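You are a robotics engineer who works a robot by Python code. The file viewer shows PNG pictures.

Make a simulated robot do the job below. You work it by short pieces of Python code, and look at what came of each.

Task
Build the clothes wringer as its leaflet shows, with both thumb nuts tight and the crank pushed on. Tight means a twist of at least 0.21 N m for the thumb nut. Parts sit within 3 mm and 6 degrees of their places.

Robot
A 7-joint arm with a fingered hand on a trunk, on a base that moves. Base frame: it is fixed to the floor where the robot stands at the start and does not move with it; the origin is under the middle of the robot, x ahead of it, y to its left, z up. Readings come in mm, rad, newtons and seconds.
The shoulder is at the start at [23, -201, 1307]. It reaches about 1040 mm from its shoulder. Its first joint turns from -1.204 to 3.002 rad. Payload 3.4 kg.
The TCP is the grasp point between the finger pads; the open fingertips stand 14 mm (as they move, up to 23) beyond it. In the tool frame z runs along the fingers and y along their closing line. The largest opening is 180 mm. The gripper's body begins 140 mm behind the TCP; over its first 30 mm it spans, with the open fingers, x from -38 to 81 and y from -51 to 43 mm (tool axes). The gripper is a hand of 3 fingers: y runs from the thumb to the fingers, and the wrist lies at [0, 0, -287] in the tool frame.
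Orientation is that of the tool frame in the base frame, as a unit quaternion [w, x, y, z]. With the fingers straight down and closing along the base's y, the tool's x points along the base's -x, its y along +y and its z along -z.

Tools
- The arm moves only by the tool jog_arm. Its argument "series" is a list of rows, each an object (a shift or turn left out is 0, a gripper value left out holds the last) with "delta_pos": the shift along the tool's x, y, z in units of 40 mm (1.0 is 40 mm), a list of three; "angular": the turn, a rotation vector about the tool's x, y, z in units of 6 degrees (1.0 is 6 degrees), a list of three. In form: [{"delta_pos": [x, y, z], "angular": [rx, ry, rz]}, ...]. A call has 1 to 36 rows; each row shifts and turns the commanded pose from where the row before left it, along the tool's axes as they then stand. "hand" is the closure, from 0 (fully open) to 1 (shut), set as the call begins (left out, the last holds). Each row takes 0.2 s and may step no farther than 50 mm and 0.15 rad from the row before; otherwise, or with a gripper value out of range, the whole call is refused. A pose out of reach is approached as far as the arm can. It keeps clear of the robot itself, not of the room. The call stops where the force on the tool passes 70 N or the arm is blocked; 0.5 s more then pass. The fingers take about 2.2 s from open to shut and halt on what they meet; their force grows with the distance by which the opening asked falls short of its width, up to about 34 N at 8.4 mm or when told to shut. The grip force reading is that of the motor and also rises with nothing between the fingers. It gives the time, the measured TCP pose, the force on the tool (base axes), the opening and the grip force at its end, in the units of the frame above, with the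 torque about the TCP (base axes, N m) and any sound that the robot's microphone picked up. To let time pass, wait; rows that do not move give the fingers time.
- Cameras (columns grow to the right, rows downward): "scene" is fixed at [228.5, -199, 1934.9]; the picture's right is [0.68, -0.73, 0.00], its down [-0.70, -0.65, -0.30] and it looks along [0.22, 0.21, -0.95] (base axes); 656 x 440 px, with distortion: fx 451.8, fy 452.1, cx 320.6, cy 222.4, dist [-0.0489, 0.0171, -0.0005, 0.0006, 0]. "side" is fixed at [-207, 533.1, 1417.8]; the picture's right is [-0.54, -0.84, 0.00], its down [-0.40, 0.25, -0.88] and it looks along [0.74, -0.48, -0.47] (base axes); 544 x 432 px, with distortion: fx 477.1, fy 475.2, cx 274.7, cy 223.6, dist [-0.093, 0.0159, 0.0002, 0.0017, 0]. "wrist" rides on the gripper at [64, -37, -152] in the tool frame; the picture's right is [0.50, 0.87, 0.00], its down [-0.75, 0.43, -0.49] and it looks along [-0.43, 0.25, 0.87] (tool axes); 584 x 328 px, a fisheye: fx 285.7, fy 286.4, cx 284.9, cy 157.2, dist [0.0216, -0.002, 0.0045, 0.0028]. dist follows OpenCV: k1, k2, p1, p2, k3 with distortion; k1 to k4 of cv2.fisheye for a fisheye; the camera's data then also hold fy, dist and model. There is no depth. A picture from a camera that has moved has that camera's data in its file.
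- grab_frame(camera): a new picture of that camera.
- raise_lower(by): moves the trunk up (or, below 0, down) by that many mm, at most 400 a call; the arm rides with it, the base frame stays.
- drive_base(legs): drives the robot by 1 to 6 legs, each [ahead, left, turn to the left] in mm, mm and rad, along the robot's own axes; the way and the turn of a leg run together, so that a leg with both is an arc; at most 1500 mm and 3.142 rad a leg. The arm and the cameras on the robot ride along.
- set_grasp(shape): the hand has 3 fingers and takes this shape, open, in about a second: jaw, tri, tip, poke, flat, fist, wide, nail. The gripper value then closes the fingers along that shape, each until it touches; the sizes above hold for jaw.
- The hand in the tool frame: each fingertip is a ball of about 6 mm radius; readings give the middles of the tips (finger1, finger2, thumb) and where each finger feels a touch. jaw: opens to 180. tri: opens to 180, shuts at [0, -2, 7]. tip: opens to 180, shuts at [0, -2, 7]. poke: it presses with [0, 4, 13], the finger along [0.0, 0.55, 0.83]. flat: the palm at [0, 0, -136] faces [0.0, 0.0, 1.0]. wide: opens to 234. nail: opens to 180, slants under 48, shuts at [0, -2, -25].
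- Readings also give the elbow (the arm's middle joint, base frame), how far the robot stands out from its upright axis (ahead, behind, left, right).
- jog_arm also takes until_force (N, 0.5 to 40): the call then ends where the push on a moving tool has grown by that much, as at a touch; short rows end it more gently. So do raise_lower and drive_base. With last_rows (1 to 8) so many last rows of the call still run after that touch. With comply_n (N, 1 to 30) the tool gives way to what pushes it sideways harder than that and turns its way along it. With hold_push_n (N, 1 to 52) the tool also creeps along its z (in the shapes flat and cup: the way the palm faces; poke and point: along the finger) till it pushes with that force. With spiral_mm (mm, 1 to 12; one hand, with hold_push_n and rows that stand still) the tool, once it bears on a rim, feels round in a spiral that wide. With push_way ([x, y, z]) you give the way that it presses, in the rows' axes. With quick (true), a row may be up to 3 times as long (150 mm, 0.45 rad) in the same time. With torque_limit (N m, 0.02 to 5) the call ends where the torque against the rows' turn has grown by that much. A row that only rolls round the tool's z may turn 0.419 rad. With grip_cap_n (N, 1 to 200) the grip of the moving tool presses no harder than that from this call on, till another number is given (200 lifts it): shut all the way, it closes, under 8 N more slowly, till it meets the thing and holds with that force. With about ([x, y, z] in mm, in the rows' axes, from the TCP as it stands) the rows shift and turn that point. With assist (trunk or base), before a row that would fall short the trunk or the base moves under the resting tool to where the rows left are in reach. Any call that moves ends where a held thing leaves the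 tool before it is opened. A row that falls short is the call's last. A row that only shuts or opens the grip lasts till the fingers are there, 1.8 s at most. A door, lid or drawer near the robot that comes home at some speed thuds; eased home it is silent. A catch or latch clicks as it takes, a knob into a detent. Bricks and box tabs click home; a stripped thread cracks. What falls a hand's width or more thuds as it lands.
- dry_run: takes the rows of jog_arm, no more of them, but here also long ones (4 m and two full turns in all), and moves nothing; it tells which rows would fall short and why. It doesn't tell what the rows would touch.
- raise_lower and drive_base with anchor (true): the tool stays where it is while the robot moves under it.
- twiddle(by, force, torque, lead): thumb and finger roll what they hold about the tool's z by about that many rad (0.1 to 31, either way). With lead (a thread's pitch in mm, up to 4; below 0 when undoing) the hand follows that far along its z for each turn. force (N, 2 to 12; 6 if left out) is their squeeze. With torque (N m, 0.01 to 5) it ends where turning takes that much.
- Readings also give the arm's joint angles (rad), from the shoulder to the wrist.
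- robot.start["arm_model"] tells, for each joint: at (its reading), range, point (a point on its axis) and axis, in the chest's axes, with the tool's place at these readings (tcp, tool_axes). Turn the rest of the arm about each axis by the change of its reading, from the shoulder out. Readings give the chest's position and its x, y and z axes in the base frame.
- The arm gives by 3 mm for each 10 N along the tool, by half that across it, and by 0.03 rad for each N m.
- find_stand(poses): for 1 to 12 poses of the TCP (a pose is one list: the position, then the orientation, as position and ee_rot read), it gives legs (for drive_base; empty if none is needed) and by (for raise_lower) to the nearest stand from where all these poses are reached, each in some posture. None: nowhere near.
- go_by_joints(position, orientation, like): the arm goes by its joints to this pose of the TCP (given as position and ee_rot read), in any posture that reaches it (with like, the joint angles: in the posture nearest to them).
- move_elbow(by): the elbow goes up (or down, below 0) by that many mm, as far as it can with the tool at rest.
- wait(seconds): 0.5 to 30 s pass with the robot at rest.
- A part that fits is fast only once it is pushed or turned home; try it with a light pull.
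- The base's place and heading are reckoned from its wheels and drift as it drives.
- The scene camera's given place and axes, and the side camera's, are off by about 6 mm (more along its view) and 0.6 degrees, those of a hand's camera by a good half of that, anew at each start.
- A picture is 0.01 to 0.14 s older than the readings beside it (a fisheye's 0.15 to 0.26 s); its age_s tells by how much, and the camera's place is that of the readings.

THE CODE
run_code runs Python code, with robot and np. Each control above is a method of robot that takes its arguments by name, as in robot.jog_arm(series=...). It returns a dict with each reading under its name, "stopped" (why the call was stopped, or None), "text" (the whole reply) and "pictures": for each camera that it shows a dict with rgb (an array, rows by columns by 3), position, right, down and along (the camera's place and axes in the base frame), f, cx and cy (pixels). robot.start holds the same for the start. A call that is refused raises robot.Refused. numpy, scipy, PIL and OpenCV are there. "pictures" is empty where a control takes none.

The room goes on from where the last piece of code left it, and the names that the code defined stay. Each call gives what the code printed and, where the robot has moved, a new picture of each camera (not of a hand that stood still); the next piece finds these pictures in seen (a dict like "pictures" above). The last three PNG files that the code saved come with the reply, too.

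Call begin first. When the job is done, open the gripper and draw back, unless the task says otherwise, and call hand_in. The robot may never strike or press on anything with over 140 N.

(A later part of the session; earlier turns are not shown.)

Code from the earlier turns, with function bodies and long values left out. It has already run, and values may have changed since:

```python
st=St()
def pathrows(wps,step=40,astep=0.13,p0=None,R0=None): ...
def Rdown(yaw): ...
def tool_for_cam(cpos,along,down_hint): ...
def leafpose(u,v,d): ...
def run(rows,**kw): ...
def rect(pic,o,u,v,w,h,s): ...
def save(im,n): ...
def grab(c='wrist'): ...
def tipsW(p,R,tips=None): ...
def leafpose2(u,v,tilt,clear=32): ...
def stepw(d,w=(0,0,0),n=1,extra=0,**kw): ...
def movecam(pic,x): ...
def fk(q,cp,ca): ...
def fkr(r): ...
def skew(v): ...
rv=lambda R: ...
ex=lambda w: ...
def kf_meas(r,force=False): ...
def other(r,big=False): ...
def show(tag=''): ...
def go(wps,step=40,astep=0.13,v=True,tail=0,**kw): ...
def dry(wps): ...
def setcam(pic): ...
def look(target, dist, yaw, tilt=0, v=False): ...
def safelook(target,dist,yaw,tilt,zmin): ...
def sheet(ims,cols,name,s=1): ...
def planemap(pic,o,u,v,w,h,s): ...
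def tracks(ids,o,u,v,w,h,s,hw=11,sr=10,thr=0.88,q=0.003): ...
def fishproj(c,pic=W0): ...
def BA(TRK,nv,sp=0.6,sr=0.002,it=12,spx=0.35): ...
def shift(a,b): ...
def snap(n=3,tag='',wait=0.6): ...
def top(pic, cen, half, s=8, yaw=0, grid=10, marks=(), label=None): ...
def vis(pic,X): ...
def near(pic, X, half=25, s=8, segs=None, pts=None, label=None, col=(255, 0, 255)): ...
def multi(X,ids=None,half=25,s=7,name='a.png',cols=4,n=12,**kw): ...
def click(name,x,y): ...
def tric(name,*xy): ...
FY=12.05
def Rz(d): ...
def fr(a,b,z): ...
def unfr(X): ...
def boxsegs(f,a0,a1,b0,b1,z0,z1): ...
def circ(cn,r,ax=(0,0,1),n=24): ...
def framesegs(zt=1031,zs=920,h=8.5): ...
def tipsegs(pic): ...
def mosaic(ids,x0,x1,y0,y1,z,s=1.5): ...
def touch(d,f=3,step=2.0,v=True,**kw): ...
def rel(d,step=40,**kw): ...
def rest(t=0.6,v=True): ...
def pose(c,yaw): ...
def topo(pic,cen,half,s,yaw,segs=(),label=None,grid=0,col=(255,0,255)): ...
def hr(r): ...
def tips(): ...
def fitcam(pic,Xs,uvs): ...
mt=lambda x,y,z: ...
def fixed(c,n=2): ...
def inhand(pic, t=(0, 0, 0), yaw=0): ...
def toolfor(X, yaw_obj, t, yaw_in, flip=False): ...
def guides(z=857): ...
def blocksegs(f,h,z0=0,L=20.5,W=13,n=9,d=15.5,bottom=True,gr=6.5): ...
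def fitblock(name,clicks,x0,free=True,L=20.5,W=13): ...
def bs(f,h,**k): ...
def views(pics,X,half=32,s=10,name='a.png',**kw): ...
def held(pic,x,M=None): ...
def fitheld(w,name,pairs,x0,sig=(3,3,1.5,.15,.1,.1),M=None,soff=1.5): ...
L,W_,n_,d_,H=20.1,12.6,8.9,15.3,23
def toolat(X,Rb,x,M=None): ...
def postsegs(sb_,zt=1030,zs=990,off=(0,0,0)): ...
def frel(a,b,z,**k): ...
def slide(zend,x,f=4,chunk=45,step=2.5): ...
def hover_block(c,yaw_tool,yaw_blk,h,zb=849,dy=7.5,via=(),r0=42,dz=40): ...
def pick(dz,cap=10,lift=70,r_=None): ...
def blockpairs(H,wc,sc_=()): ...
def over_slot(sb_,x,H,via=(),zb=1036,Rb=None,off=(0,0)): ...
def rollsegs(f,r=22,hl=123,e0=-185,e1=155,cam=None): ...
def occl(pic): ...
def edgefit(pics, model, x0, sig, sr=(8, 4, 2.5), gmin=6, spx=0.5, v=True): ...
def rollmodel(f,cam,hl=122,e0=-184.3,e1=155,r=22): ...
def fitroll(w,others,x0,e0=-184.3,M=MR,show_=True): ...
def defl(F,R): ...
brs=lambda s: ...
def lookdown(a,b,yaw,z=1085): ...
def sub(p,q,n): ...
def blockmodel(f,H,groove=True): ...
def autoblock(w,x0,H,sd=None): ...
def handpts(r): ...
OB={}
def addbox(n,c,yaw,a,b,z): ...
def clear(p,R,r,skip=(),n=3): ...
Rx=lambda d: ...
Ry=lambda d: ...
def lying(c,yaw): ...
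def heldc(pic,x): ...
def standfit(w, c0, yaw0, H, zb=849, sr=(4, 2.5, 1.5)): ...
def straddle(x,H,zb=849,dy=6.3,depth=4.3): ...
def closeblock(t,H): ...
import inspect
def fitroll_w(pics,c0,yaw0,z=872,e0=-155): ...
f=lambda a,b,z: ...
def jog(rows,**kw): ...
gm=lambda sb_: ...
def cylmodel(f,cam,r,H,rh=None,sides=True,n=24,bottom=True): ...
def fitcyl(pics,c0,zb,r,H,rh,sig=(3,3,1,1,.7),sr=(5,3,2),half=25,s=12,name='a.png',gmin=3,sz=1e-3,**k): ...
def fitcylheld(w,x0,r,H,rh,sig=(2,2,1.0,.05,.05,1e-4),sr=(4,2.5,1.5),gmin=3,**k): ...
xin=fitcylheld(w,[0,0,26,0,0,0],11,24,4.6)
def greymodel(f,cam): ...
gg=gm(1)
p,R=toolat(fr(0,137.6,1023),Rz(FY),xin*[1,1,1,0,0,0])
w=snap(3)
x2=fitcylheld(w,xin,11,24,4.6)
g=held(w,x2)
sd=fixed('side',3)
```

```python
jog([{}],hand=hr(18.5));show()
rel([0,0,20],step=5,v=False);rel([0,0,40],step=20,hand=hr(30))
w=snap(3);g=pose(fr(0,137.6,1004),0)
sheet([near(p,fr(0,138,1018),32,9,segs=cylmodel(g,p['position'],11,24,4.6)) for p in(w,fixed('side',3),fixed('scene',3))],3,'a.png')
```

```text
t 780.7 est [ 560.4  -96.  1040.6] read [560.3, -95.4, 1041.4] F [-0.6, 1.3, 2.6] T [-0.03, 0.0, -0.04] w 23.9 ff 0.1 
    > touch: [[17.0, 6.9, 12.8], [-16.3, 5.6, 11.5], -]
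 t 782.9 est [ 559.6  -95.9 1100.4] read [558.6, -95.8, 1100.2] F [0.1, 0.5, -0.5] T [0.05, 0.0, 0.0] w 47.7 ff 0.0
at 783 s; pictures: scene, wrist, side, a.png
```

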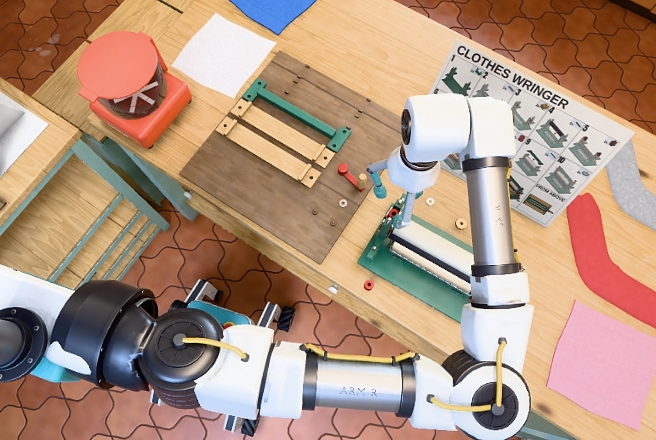

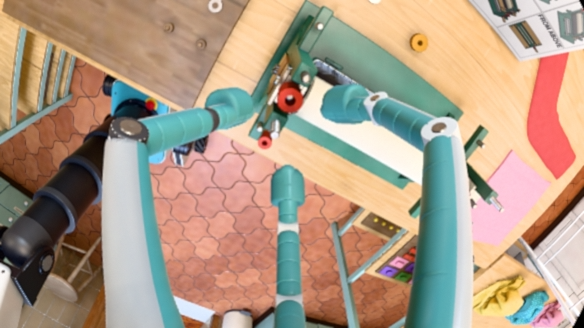

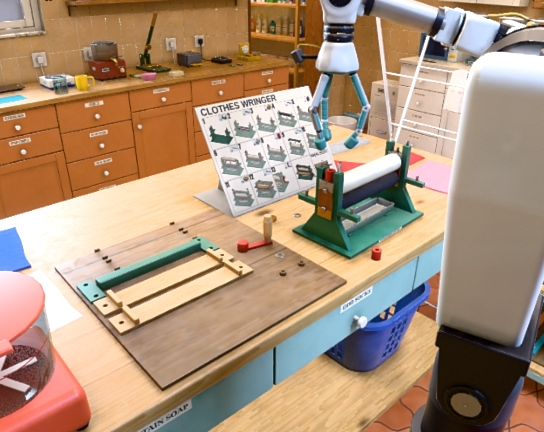

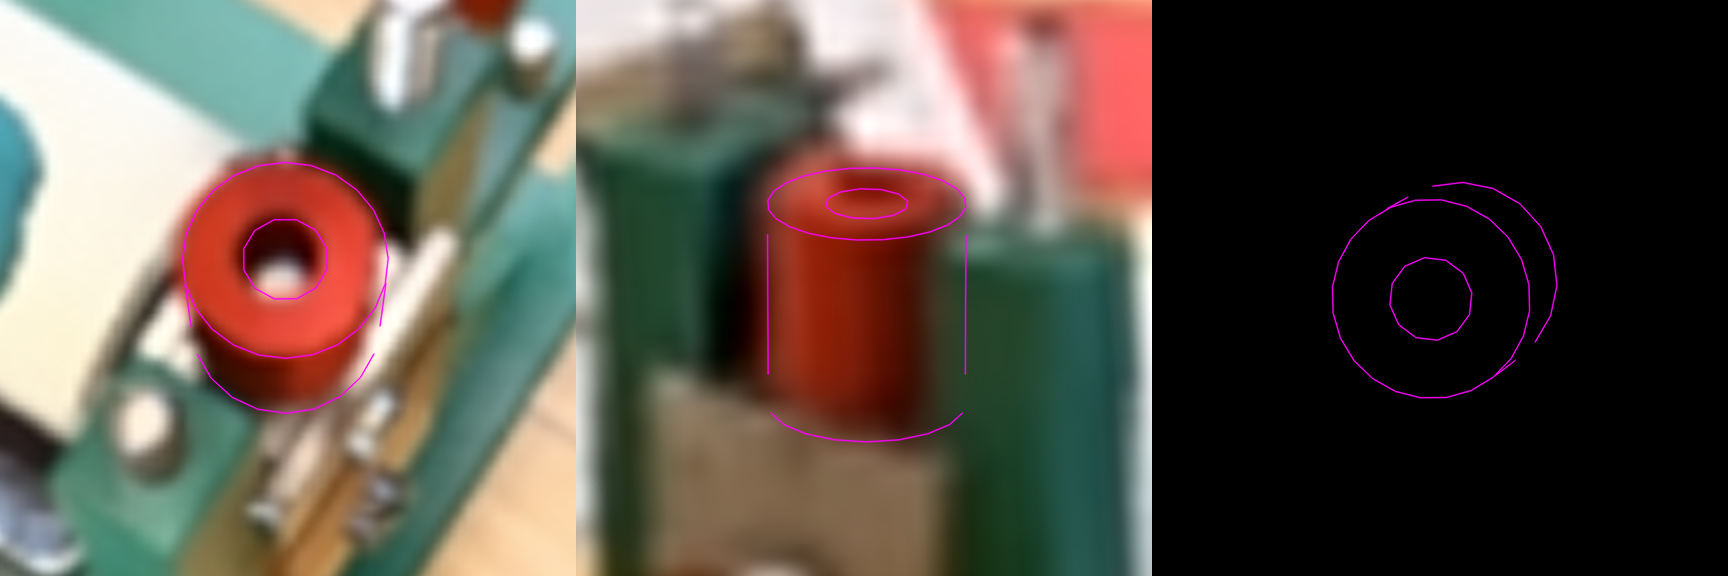

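```python
print(OB.keys())
c=np.array([446,-151,0.])
for yw in(192,220,250,270,100,130): print(yw,clear(c+[0,0,868],Rdown(yw),28))
R=Rdown(250)
wps=[(st.pe+[0,0,20],None),(c+[-10,0,1110],Rdown(240)),(c+[-10,20,915],R)]
print(dry(wps+[(c+[0,0,868],R)]).split('\n')[0])
```

```text
dict_keys(['plate', 'side-10', 'side-11', 'side-12', 'side-13', 'side-14', 'posts-1', 'arms-1', 'pin-1-1', 'stud-1-1', 'pin-11', 'stud-11', 'side10', 'side11', 'side12', 'side13', 'side14', 'posts1', 'arms1', 'pin1-1', 'stud1-1', 'pin11', 'stud11', 'table', 'mat', 'greyA', 'greyB', 'red1', 'red2', 'handle', 'proc'])
192 [(2.3, 'posts1', 126), (6.3, 'stud1-1', 126), (7.9, 'red2', 30)]
220 [(8.0, 'red2', 60), (8.2, 'plate', 0), (11.7, 'table', 0)]
250 [(-9.0, 'arms1', 19), (-9.0, 'pin1-1', 21), (8.0, 'red2', 0)]
270 [(2.8, 'arms1', 16), (8.8, 'red2', 0), (9.1, 'pin1-1', 22)]
100 [(8.0, 'red2', 30), (8.2, 'plate', 60), (11.7, 'table', 0)]
130 [(-9.0, 'arms1', 79), (-9.0, 'pin1-1', 81), (8.0, 'red2', 60)]
every row is in reach
at 783 s; pictures: scene, wrist, side
```

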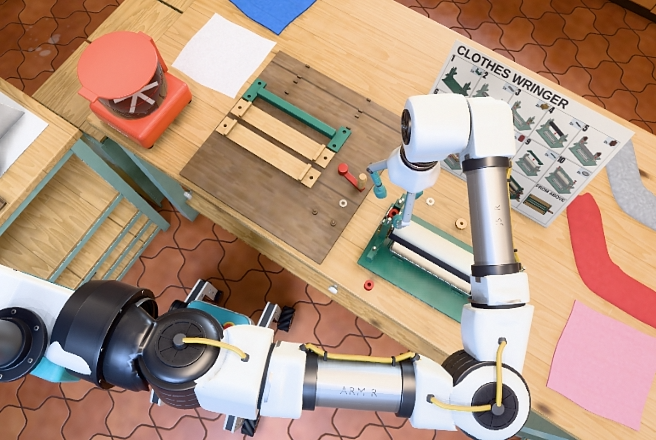

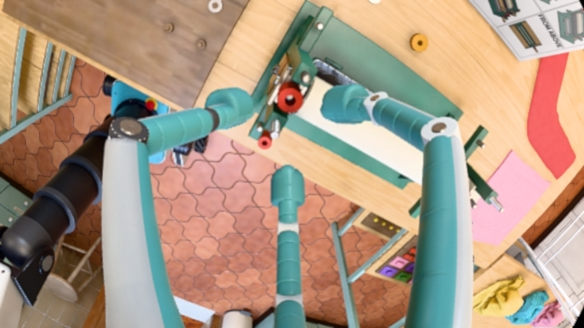

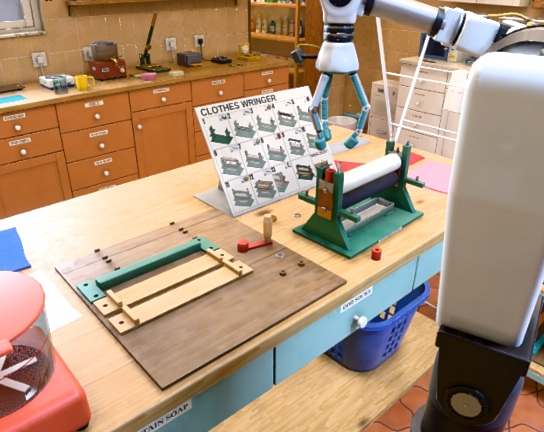

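```python
for k in('greyA','greyB','red1'): OB.pop(k)
print(OB['plate'])
for yw in range(40,290,10):
    o=[clear(c+[0,0,z],Rdown(yw),24,skip=('red2','table'),n=1)[0]+(z,) for z in range(868,1100,8)]
    print(yw,min(o))
```

```text
(array([ 590., -232.,    0.]), array([[ 0.978, -0.209,  0.   ],
       [ 0.209,  0.978,  0.   ],
       [ 0.   ,  0.   ,  1.   ]]), array([ -85., -156.,  843.]), array([ 85., 156., 852.]))
40 (4.0, 'arms1', 43, 892)
50 (12.4, 'arms1', 42, 900)
60 (16.9, 'plate', 60, 868)
70 (14.6, 'plate', 60, 868)
80 (12.9, 'plate', 60, 868)
90 (11.9, 'plate', 60, 868)
100 (11.4, 'plate', 60, 868)
110 (4.5, 'arms1', 79, 868)
120 (-6.7, 'arms1', 79, 868)
130 (-9.0, 'arms1', 79, 868)
140 (-8.3, 'arms1', 75, 884)
150 (-4.5, 'arms1', 73, 892)
160 (2.8, 'posts1', 126, 868)
170 (-5.6, 'posts1', 126, 868)
180 (-4.5, 'posts1', 126, 868)
190 (0.8, 'posts1', 126, 868)
200 (10.3, 'posts1', 126, 868)
210 (11.9, 'plate', 0, 868)
220 (11.4, 'plate', 0, 868)
230 (4.5, 'arms1', 19, 868)
240 (-6.7, 'arms1', 19, 868)
250 (-9.0, 'arms1', 19, 868)
260 (-8.3, 'arms1', 15, 884)
270 (-4.5, 'arms1', 13, 892)
280 (4.0, 'arms1', 13, 892)
at 783 s; pictures: none, as the robot has not moved
```

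```python
R=Rdown(70)
wps=[(st.pe+[0,0,20],None),(c+[-10,0,1110],Rdown(130)),(c+[-10,0,1080],R),(c+[-25,0,915],R)]
t=dry(wps+[(c+[0,0,868],R)]).split('\n')[0];print(t)
if 'every' in t:
    go(wps,hand=hr(24),step=30);w1=snap(3)
    go([(c+[0,0,893],R)],step=12);w2=snap(3)
    xs=fitcyl([w1,w2],c,842,11,24,4.6,sig=(3,3,.05,.2,.2),sz=2)
```

```text
every row is in reach
 t 789.0 est [ 422.1 -152.3  916.4] read [422.7, -152.9, 917.1] F [0.2, 0.1, 0.7] T [0.02, 0.02, -0.02] w 36.0 ff 0.1 
 t 790.7 est [ 446.1 -151.2  893. ] read [446.2, -151.4, 892.9] F [-0.6, 0.0, 0.2] T [0.02, -0.01, -0.01] w 36.0 ff 0.0 
n [22, 51] med px 0.11
cyl x y r H rh dz [ 446.   -150.     11.35   24.      4.77   -8.48]
at 791 s; pictures: scene, wrist, side, a.png
```

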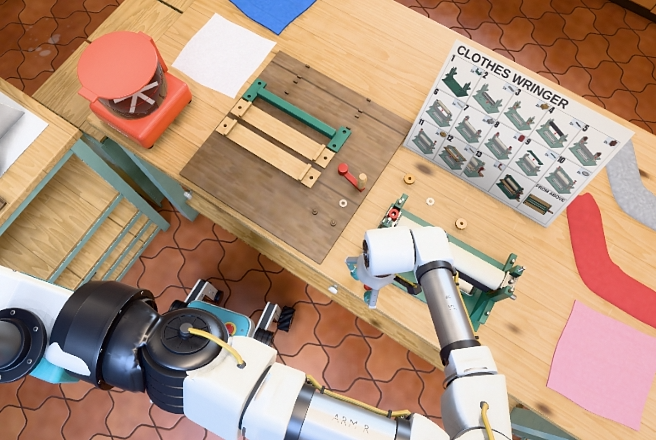

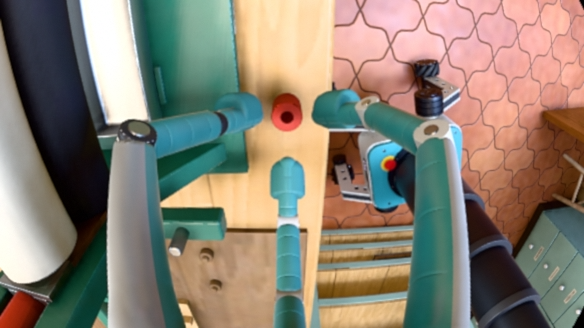

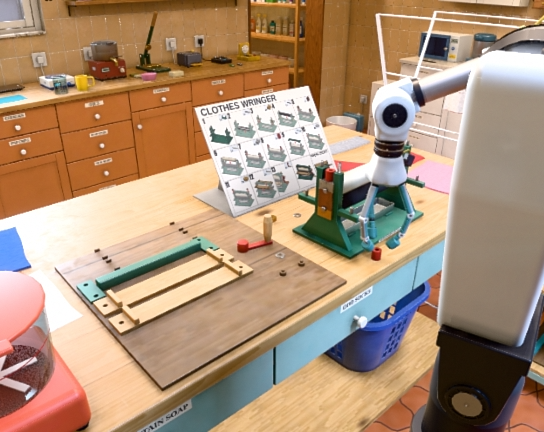

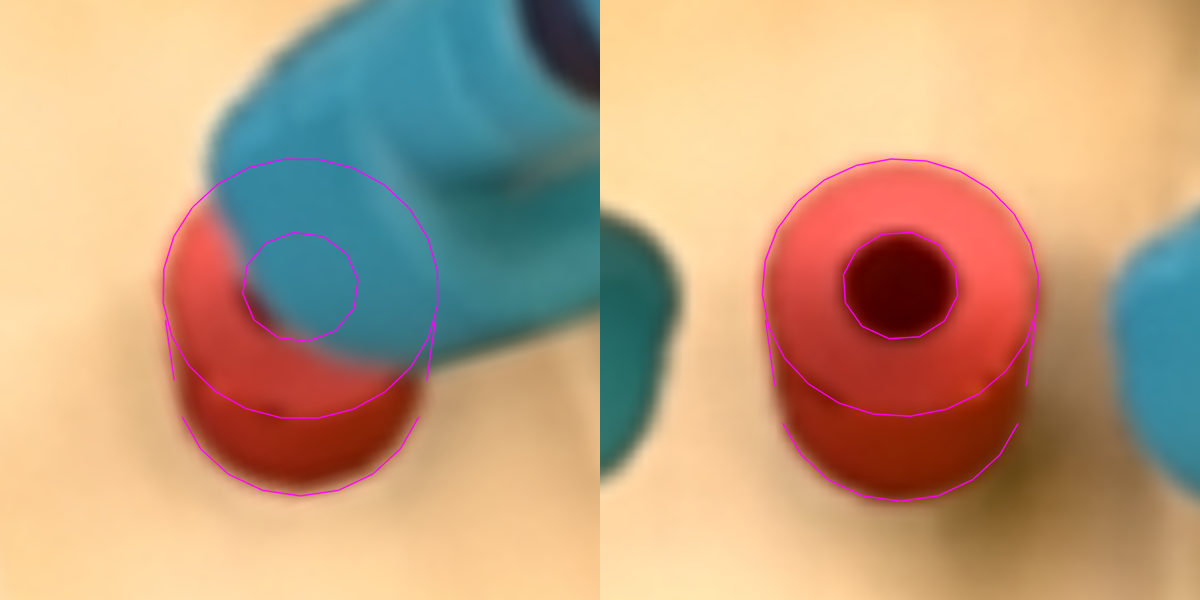

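```python
src=inspect.getsource(edgefit).replace("(x-x0)/sig]","np.tile((x-x0)/sig/10,100)]").replace("np.median(np.abs(f.fun))","np.median(np.abs(f.fun[:-100*len(x)]))")
import linecache
def defsrc(src,name):
    fn='<patched_%s_%d>'%(name,len(linecache.cache));linecache.cache[fn]=(len(src),None,src.splitlines(True),fn);exec(compile(src,fn,'exec'),globals())
defsrc(src,'edgefit')
xs=fitcyl([w2],c,842,11,24,4.6,sig=(3,3,.02,.1,.1),sz=3)
print(clear(np.array([xs[0],xs[1],853]),R,24,skip=('red2','table')))
go([(np.array([xs[0],xs[1],864]),R)],step=5,until_force=3)
w3=snap(3)
r=touch([0,0,-16],2.5,0.6);tips()
print('table ~',st.pe[2]-13)
rel([0,0,8],step=4)
xs=fitcyl([w2,w3],xs,842,11,24,4.6,sig=(3,3,.02,.1,.1),sz=3)
```

```text
n [51] med px 0.04
cyl x y r H rh dz [ 446.45 -152.47   11.     23.99    4.63   -2.1 ]
[(9.1, 'plate', 63), (29.7, 'arms1', 54), (35.8, 'pin1-1', 111)]
 t 793.0 est [ 446.2 -152.1  864.1] read [445.7, -151.3, 864.4] F [0.3, -0.2, -0.2] T [-0.01, 0.01, -0.01] w 36.0 ff 0.0 
touch t 798.2 est [ 446.3 -151.6  854.4] read [446.6, -151.1, 854.4] F [0.0, -0.4, 1.8] T [0.06, 0.0, 0.0] w 35.9 ff 0.0 STOP:stopped in row 20: the force on the tool changed by as much as was asked; the commanded pose now lies on the row's line, as far along as the tool got
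    > touch: [-, [-21.6, 11.6, 15.5], -]
   tips [[21.0, 11.6, 6.9], [-20.2, 12.4, 6.9], [0.5, -24.1, 6.7]] touch [None, [-21.6, 11.6, 15.5], None] w 35.9 ff 0.0
table ~ 841.3995943695065
 t 799.1 est [ 446.3 -151.2  863.5] read [446.5, -150.5, 864.5] F [0.8, -0.5, 0.0] T [0.0, 0.0, 0.02] w 36.6 ff 0.0 
n [51, 52] med px 0.27
cyl x y r H rh dz [ 446.48 -151.93   11.01   24.01    4.62   -3.97]
at 799 s; pictures: scene, wrist, side, a.png
```

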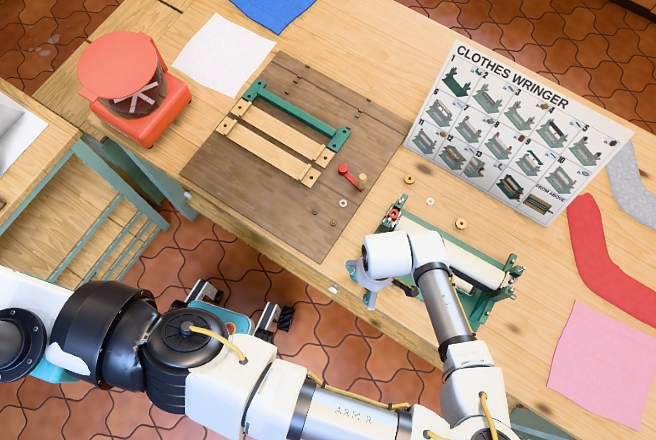

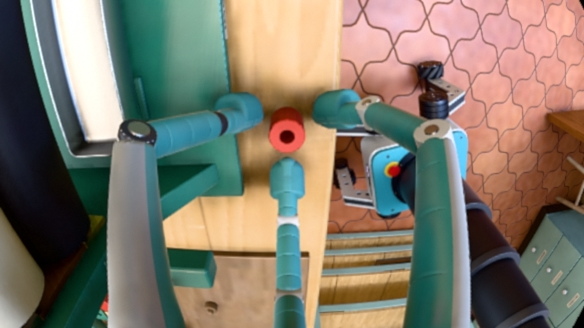

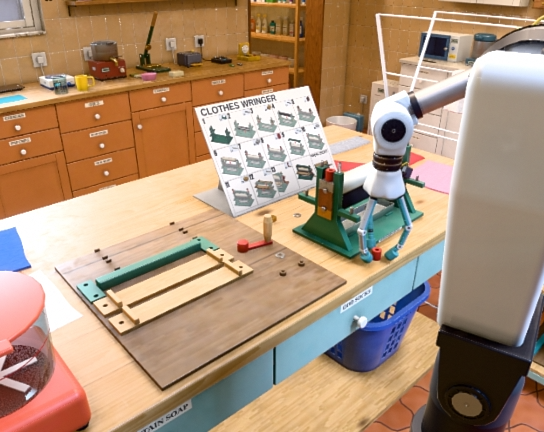

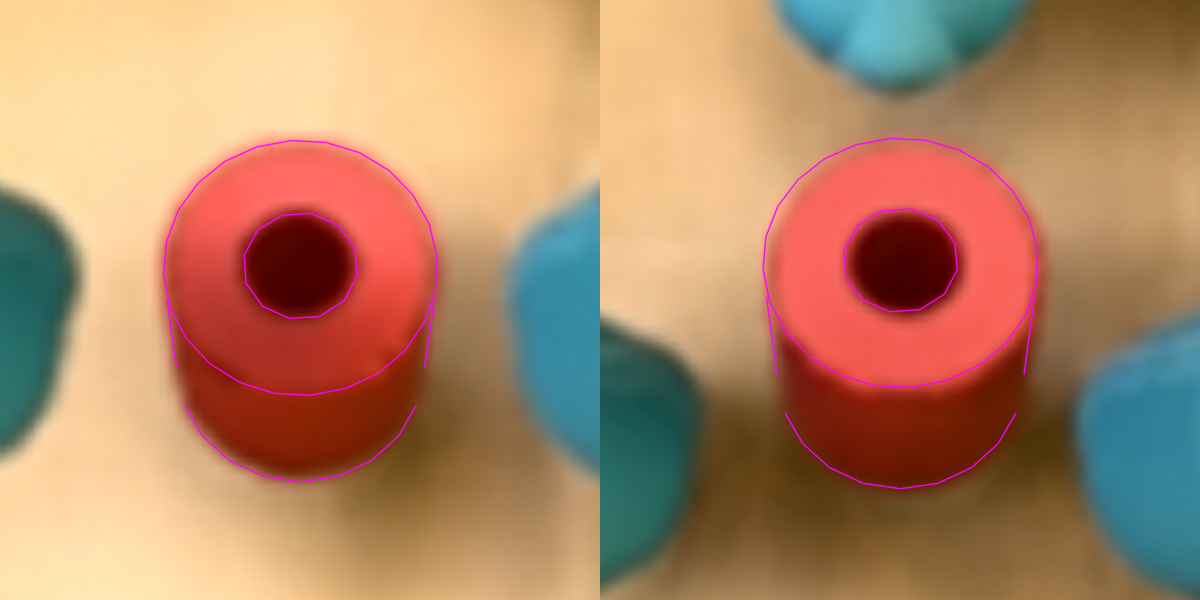

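```python
TZ=839.2
xs=fitcyl([w3],xs,TZ,11,24,4.6,sig=(3,3,.02,.1,.1),sz=0.3)
go([(np.array([xs[0],xs[1],865.0]),R)],v=False)
jog([{}],hand=1,grip_cap_n=8);rest(1.0,v=False);tips()
rel([0,0,10],step=4,v=False);rel([-10,0,60],step=20,v=False);tips()
w=snap(3);xin=fitcylheld(w,[0,1,26,0,0,0],11,24,4.6);g=held(w,xin)
sd=fixed('side',3)
sheet([near(p,g(0,0,12),25,12,segs=cylmodel(g,p['position'],11,24,4.6)) for p in(w,sd)],2,'a.png')
```

```text
n [52] med px 0.12
cyl x y r H rh dz [ 446.96 -152.73   11.     23.99    4.63   -0.  ]
   tips [[12.9, 8.8, 7.1], [-13.8, 6.9, 7.2], [0.0, -12.3, 7.8]] touch [[9.1, 7.4, 6.9], [-10.7, 4.9, 6.5], [-0.7, -9.1, 7.3]] w 17.6 ff 5.6
   tips [[12.9, 8.8, 7.1], [-13.8, 8.1, 7.3], [0.0, -12.3, 7.8]] touch [[8.9, 6.9, 7.0], [-9.3, 6.3, 6.6], [-0.7, -9.5, 6.3]] w 17.2 ff 5.5
n [28] med px 0.01
t [-1.86  1.82 25.33] deg [ 0.5 -0.8 -0. ]
at 805 s; pictures: scene, wrist, side, a.png
```

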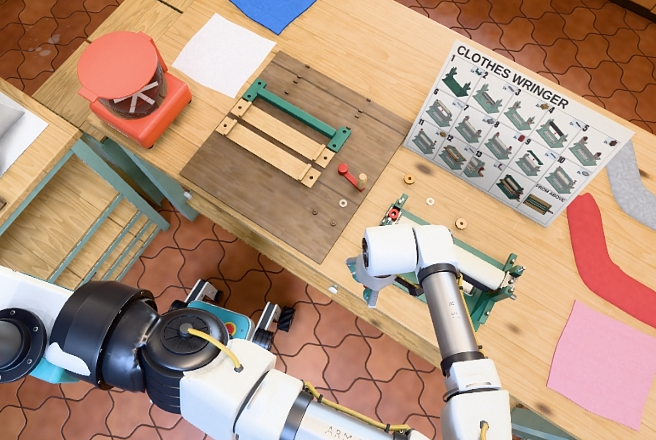

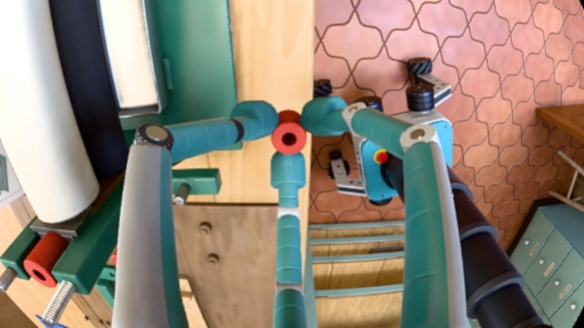

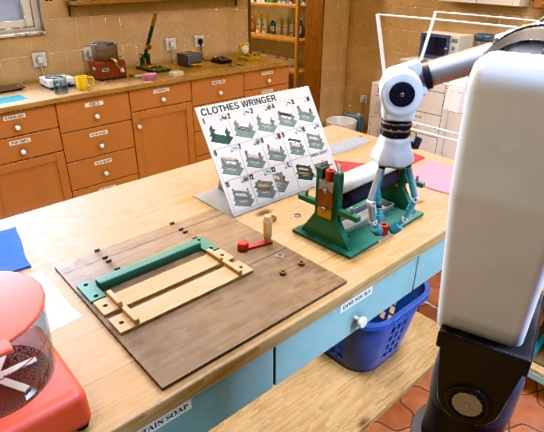

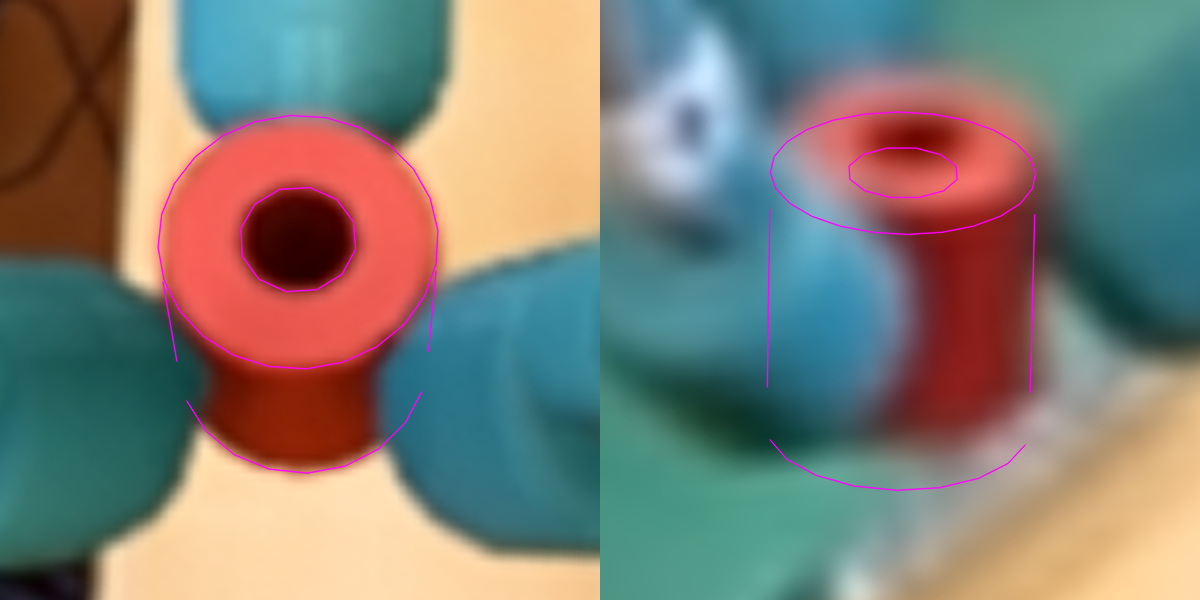

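```python
p,R2=toolat(fr(0,-138.4,1075),Rz(FY),xin*[1,1,1,0,0,0])
wps=[(st.pe+[0,0,170],None),(fr(-80,0,1125),Rdown(130)),(p+[0,0,20],R2),(p,R2)]
t=dry(wps).split('\n')[0];print(t)
if 'every' in t:
    go(wps,step=30,astep=0.1);w=snap(3)
    xin=fitcylheld(w,[-1.5,1.6,25.3,0,0,0],11,24,4.6,sig=(2,2,.4,.03,.03,1e-4))
    gg=gm(-1)
    views([w],fr(0,-138,1022),half=36,s=14,segs=bs(gg,22)[:1]+[circ(gg(0,0,22),3.9),circ(gg(0,0,34),3.9)]+postsegs(-1)+cylmodel(held(w,xin),w['position'],11,24,4.6))
```

```text
every row is in reach
 t 811.5 est [ 620.2 -366.1 1100.5] read [620.3, -366.5, 1100.5] F [0.5, -0.5, -0.5] T [0.03, 0.02, 0.01] w 17.8 ff 5.8 
    > touch: [[7.8, 7.2, 7.1], [-10.6, 5.2, 7.6], [-0.4, -9.1, 6.8]]
n [28] med px 0.04
t [-2.14  1.56 25.16] deg [-0.2 -0.6 -0. ]
at 812 s; pictures: scene, wrist, side, a.png
```

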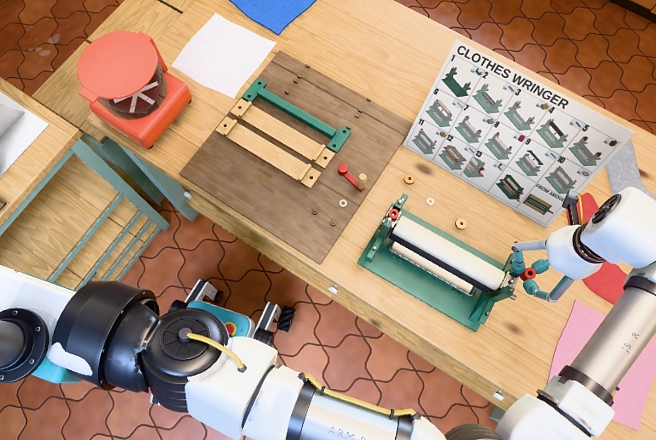

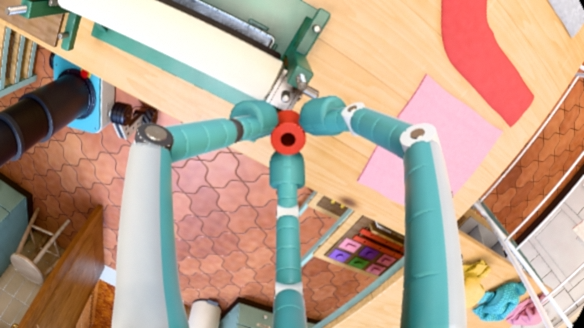

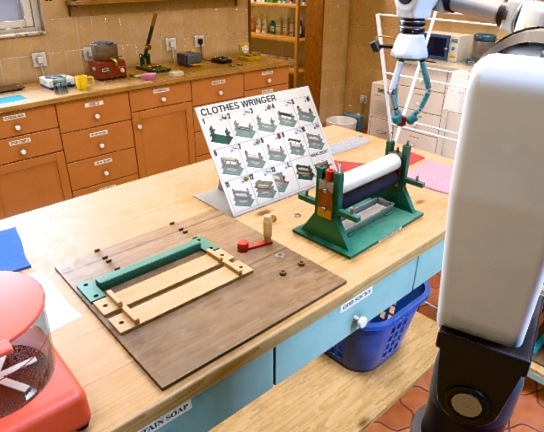

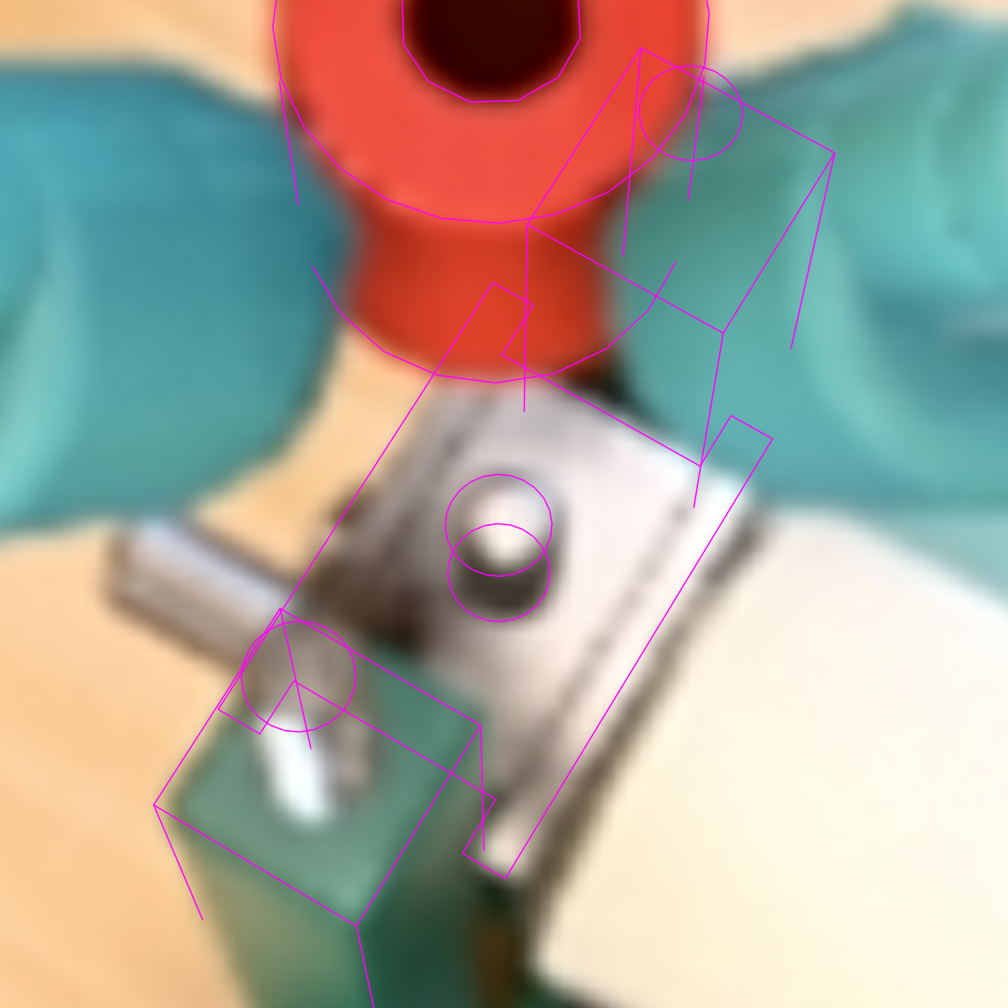

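```python
p,R2=toolat(fr(-0.3,-138.1,1023),Rz(FY),xin*[1,1,1,0,0,0])
go([(p+[0,0,15],R2)],step=15,v=False);go([(p,R2)],step=5,until_force=3)
print(unfr(st.pe+st.Re@xin[:3]))
r=touch([0,0,-14],2.5,0.6);print(unfr(st.pe+st.Re@xin[:3]))
w=snap(3);x2=fitcylheld(w,xin,11,24,4.6);g=held(w,x2)
sd=fixed('side',3)
sheet([near(p,fr(0,-138,1022),32,11,segs=cylmodel(g,p['position'],11,24,4.6)) for p in(w,sd)],2,'a.png')
```

```text
t 814.4 est [ 620.1 -365.6 1047.8] read [619.5, -366.5, 1047.0] F [-1.2, -0.3, -0.2] T [-0.01, -0.04, -0.05] w 18.0 ff 6.0 
    > touch: [[10.8, 5.5, 6.7], [-10.7, 6.0, 7.8], [-0.9, -9.4, 7.4]]
[  -0.643 -138.466 1022.642]
touch t 817.5 est [ 620.3 -366.  1042.1] read [620.5, -366.5, 1042.1] F [-1.0, 0.3, 0.3] T [-0.01, -0.02, 0.0] w 18.0 ff 7.8 STOP:stopped in row 13: the force on the tool changed by as much as was asked; the commanded pose now lies on the row's line, as far along as the tool got
    > touch: [[9.3, 6.6, 7.2], [-10.0, 5.9, 7.0], [-0.9, -9.5, 6.9]]
[  -0.507 -138.917 1016.939]
n [24] med px 0.02
t [-1.95  1.54 24.68] deg [-0.8 -0.6 -0. ]
at 818 s; pictures: scene, wrist, side, a.png
```

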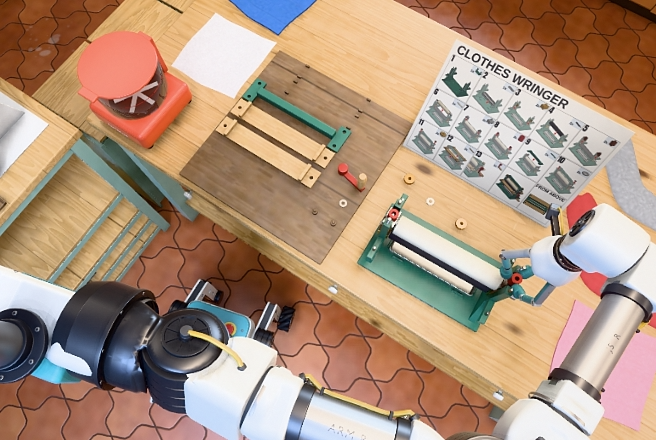

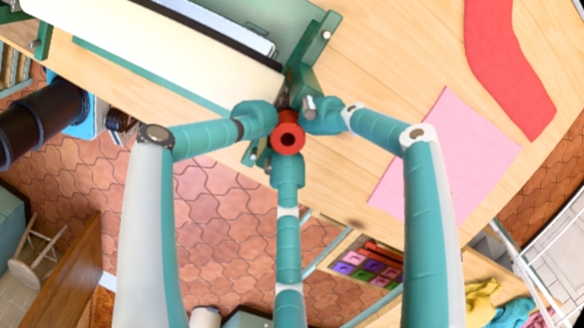

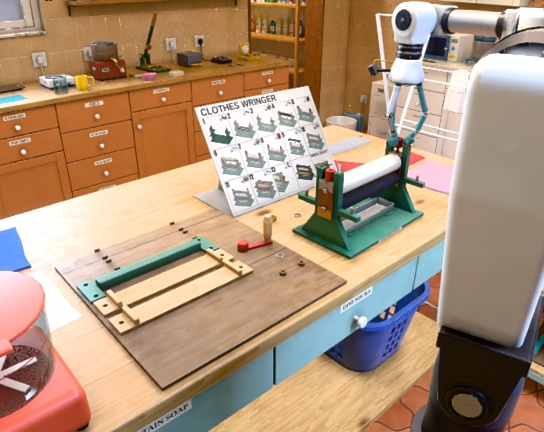

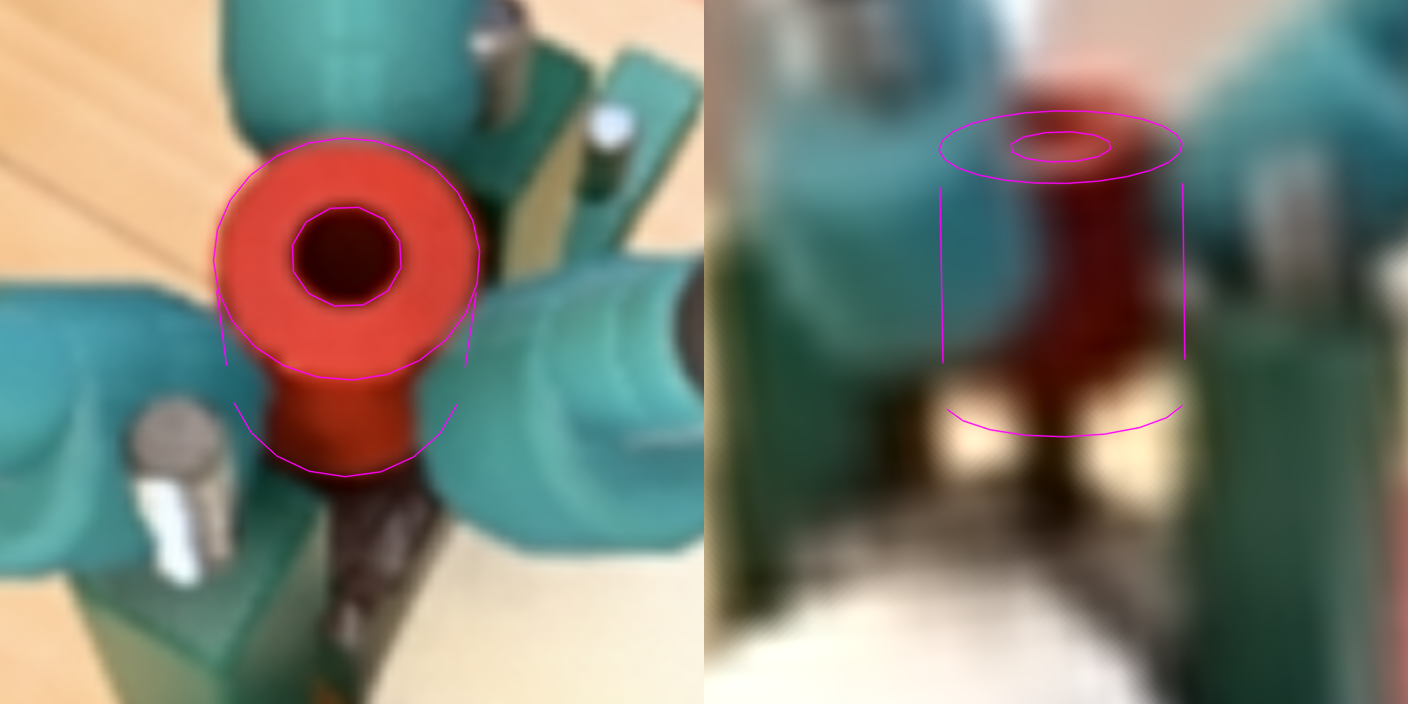

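```python
frel(-0.8,0.4,0,v=False);rest()
r=touch([0,0,-4],4,0.4);print(unfr(st.pe+st.Re@xin[:3]));rest();tips()
w=snap(3);x2=fitcylheld(w,xin,11,24,4.6);g=held(w,x2)
sd=fixed('side',5)
sheet([near(p,fr(0,-138,1022),32,11,segs=cylmodel(g,p['position'],11,24,4.6)) for p in(w,sd)],2,'a.png')
```

```text
rest t 819.6 est [ 619.4 -365.8 1042.1] read [620.2, -366.6, 1042.1] F [-0.3, -0.2, 1.1] T [0.04, -0.03, 0.0] w 17.1 ff 5.2 
    > touch: [[10.2, 6.4, 8.6], [-9.8, 5.7, 6.6], [-1.3, -8.9, 6.7]]
touch t 821.9 est [ 619.5 -365.7 1038.8] read [619.7, -365.6, 1040.1] F [0.0, -0.7, 4.5] T [0.0, -0.01, -0.01] w 18.6 ff 7.7 
    > touch: [[10.2, 7.1, 7.6], [-12.4, 5.8, 6.7], [-2.2, -8.4, 7.6]]
[  -1.188 -138.428 1013.596]
rest t 822.5 est [ 619.5 -365.7 1038.8] read [619.7, -365.6, 1040.1] F [-0.6, -0.2, 4.0] T [-0.03, 0.0, 0.01] w 18.6 ff 8.3 
    > touch: [[9.9, 7.4, 7.8], [-11.7, 5.6, 6.9], [-1.0, -8.2, 7.3]]
   tips [[11.4, 7.5, 6.2], [-13.4, 8.4, 6.3], [-0.5, -13.5, 6.8]] touch [[9.9, 7.4, 7.8], [-11.7, 5.6, 6.9], [-1.0, -8.2, 7.3]] w 18.6 ff 8.3
n [23] med px 0.16
t [-2.26  1.86 24.54] deg [ 0.1 -0.3  0. ]
at 823 s; pictures: scene, wrist, side, a.png
```

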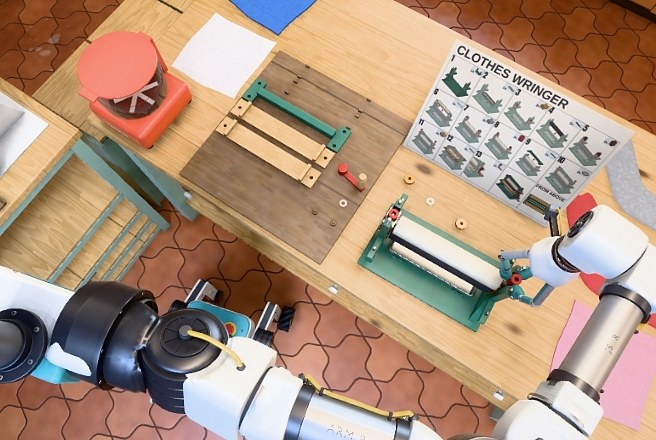

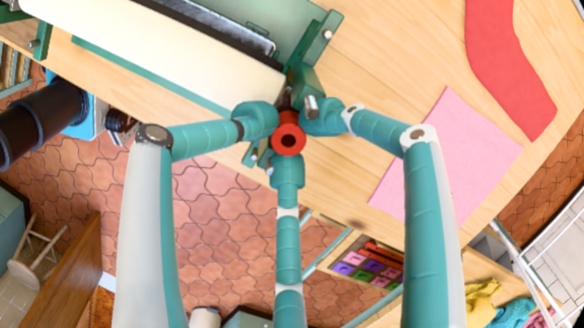

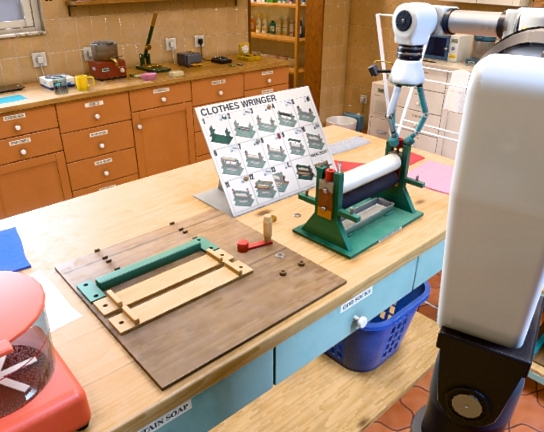

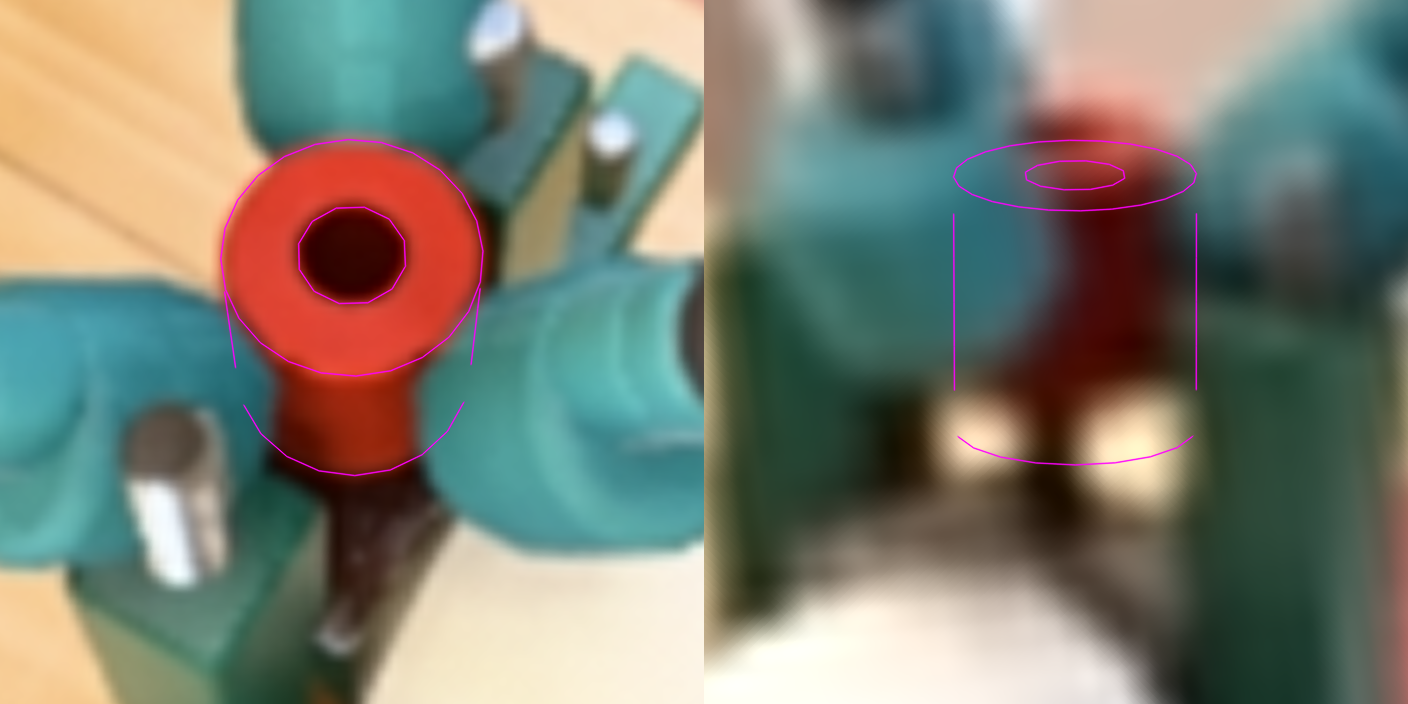

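```python
rel([0,0,2.8],v=False);frel(1.1,0.7,0,v=False);rest()
r=touch([0,0,-4],3.5,0.4);print(unfr(st.pe+st.Re@xin[:3]));rest();tips()
w=snap(3);x2=fitcylheld(w,xin,11,24,4.6);g=held(w,x2)
sd=fixed('side',8)
sheet([near(p,fr(0,-138,1022),32,11,segs=cylmodel(g,p['position'],11,24,4.6) if p is w else None) for p in(w,sd)],2,'a.png')
```

```text
rest t 824.9 est [ 620.5 -364.9 1041.7] read [620.8, -365.0, 1041.9] F [-1.2, -1.8, 1.5] T [-0.01, -0.03, -0.05] w 18.7 ff 7.3 
    > touch: [[10.2, 7.0, 8.0], [-11.2, 6.2, 4.6], [-0.7, -8.7, 6.6]]
touch t 827.5 est [ 620.8 -365.2 1041.4] read [620.7, -365.6, 1041.6] F [-2.4, -0.3, 1.4] T [-0.03, 0.01, -0.01] w 16.8 ff 7.9 STOP:stopped in row 10: the force on the tool changed by as much as was asked; the commanded pose now lies on the row's line, as far along as the tool got
    > touch: [[9.8, 6.4, 8.6], [-11.1, 6.0, 5.4], [-0.6, -8.9, 7.6]]
[   0.165 -138.228 1016.229]
rest t 828.1 est [ 620.5 -365.2 1041. ] read [619.7, -365.1, 1040.9] F [-2.0, 0.5, 1.8] T [-0.01, -0.01, 0.0] w 16.8 ff 8.4 
    > touch: [[9.8, 6.2, 8.9], [-11.1, 5.9, 5.8], [-1.5, -8.6, 6.6]]
   tips [[12.2, 6.4, 6.7], [-13.4, 8.4, 6.3], [0.5, -12.8, 7.4]] touch [[9.8, 6.2, 8.9], [-11.1, 5.9, 5.8], [-1.5, -8.6, 6.6]] w 16.8 ff 8.4
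n [24] med px 0.04
t [-2.41  1.94 24.74] deg [-0.2 -0.2 -0. ]
at 829 s; pictures: scene, wrist, side, a.png
```

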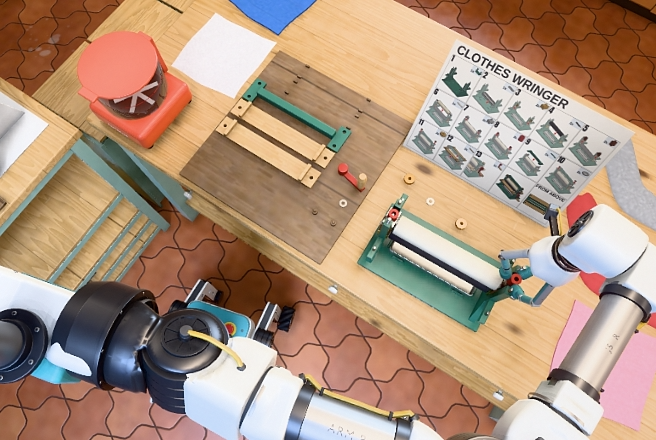

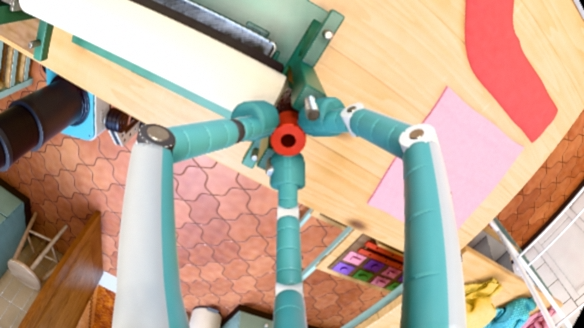

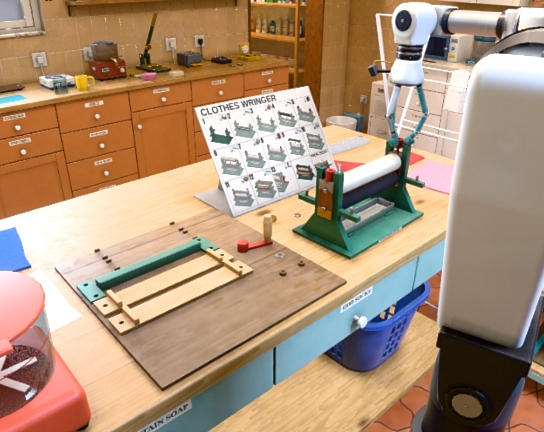

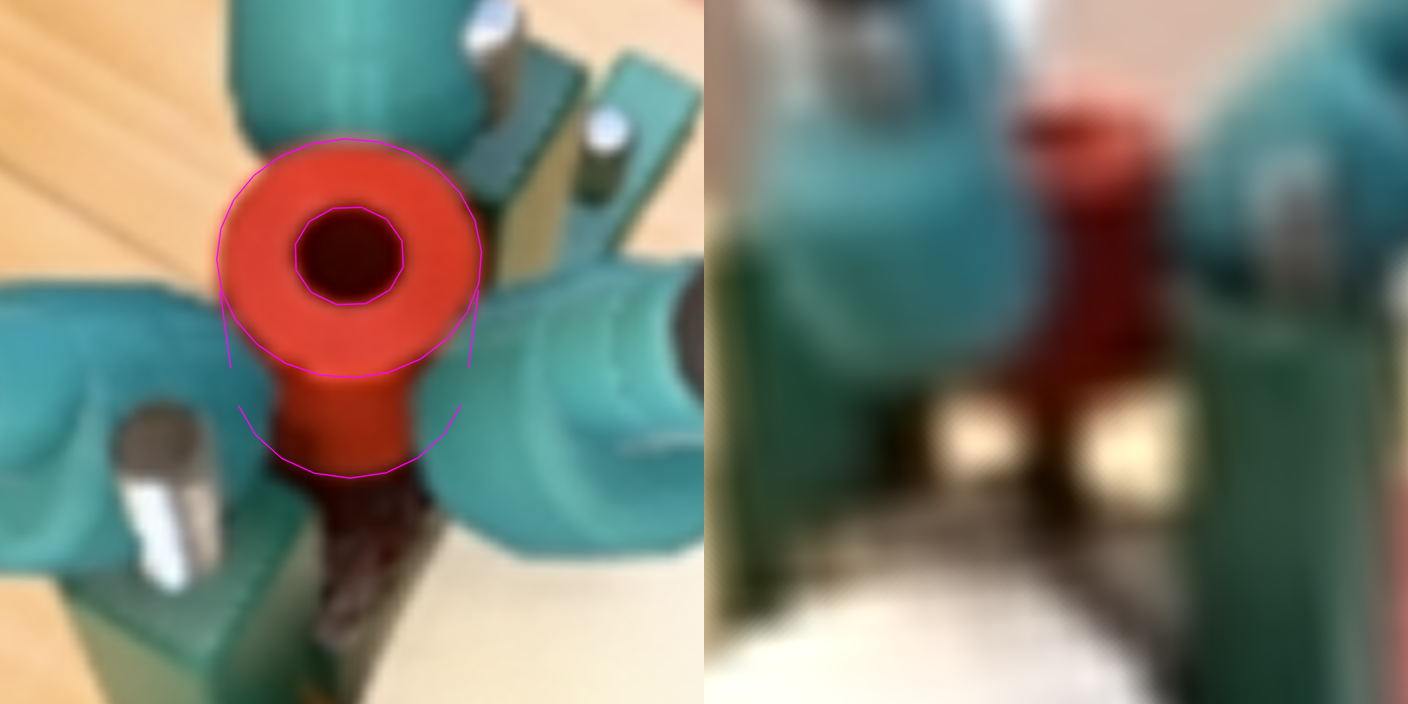

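```python
jog([{}],hand=hr(17));show()
w=snap(3);sd=fixed('side',5);g=pose(fr(-0.3,-138.1,1004),0)
sheet([near(p,fr(0,-138,1022),32,11,segs=cylmodel(g,p['position'],11,24,4.6)) for p in(w,sd)],2,'a.png')
```

```text
t 829.7 est [ 620.6 -365.  1040.8] read [620.6, -364.4, 1040.8] F [-1.0, 1.1, 2.9] T [-0.01, 0.0, -0.02] w 21.1 ff 0.0 
    > touch: [[12.4, 5.5, 9.3], [-15.9, 6.4, 10.9], -]
at 831 s; pictures: scene, wrist, side, a.png
```

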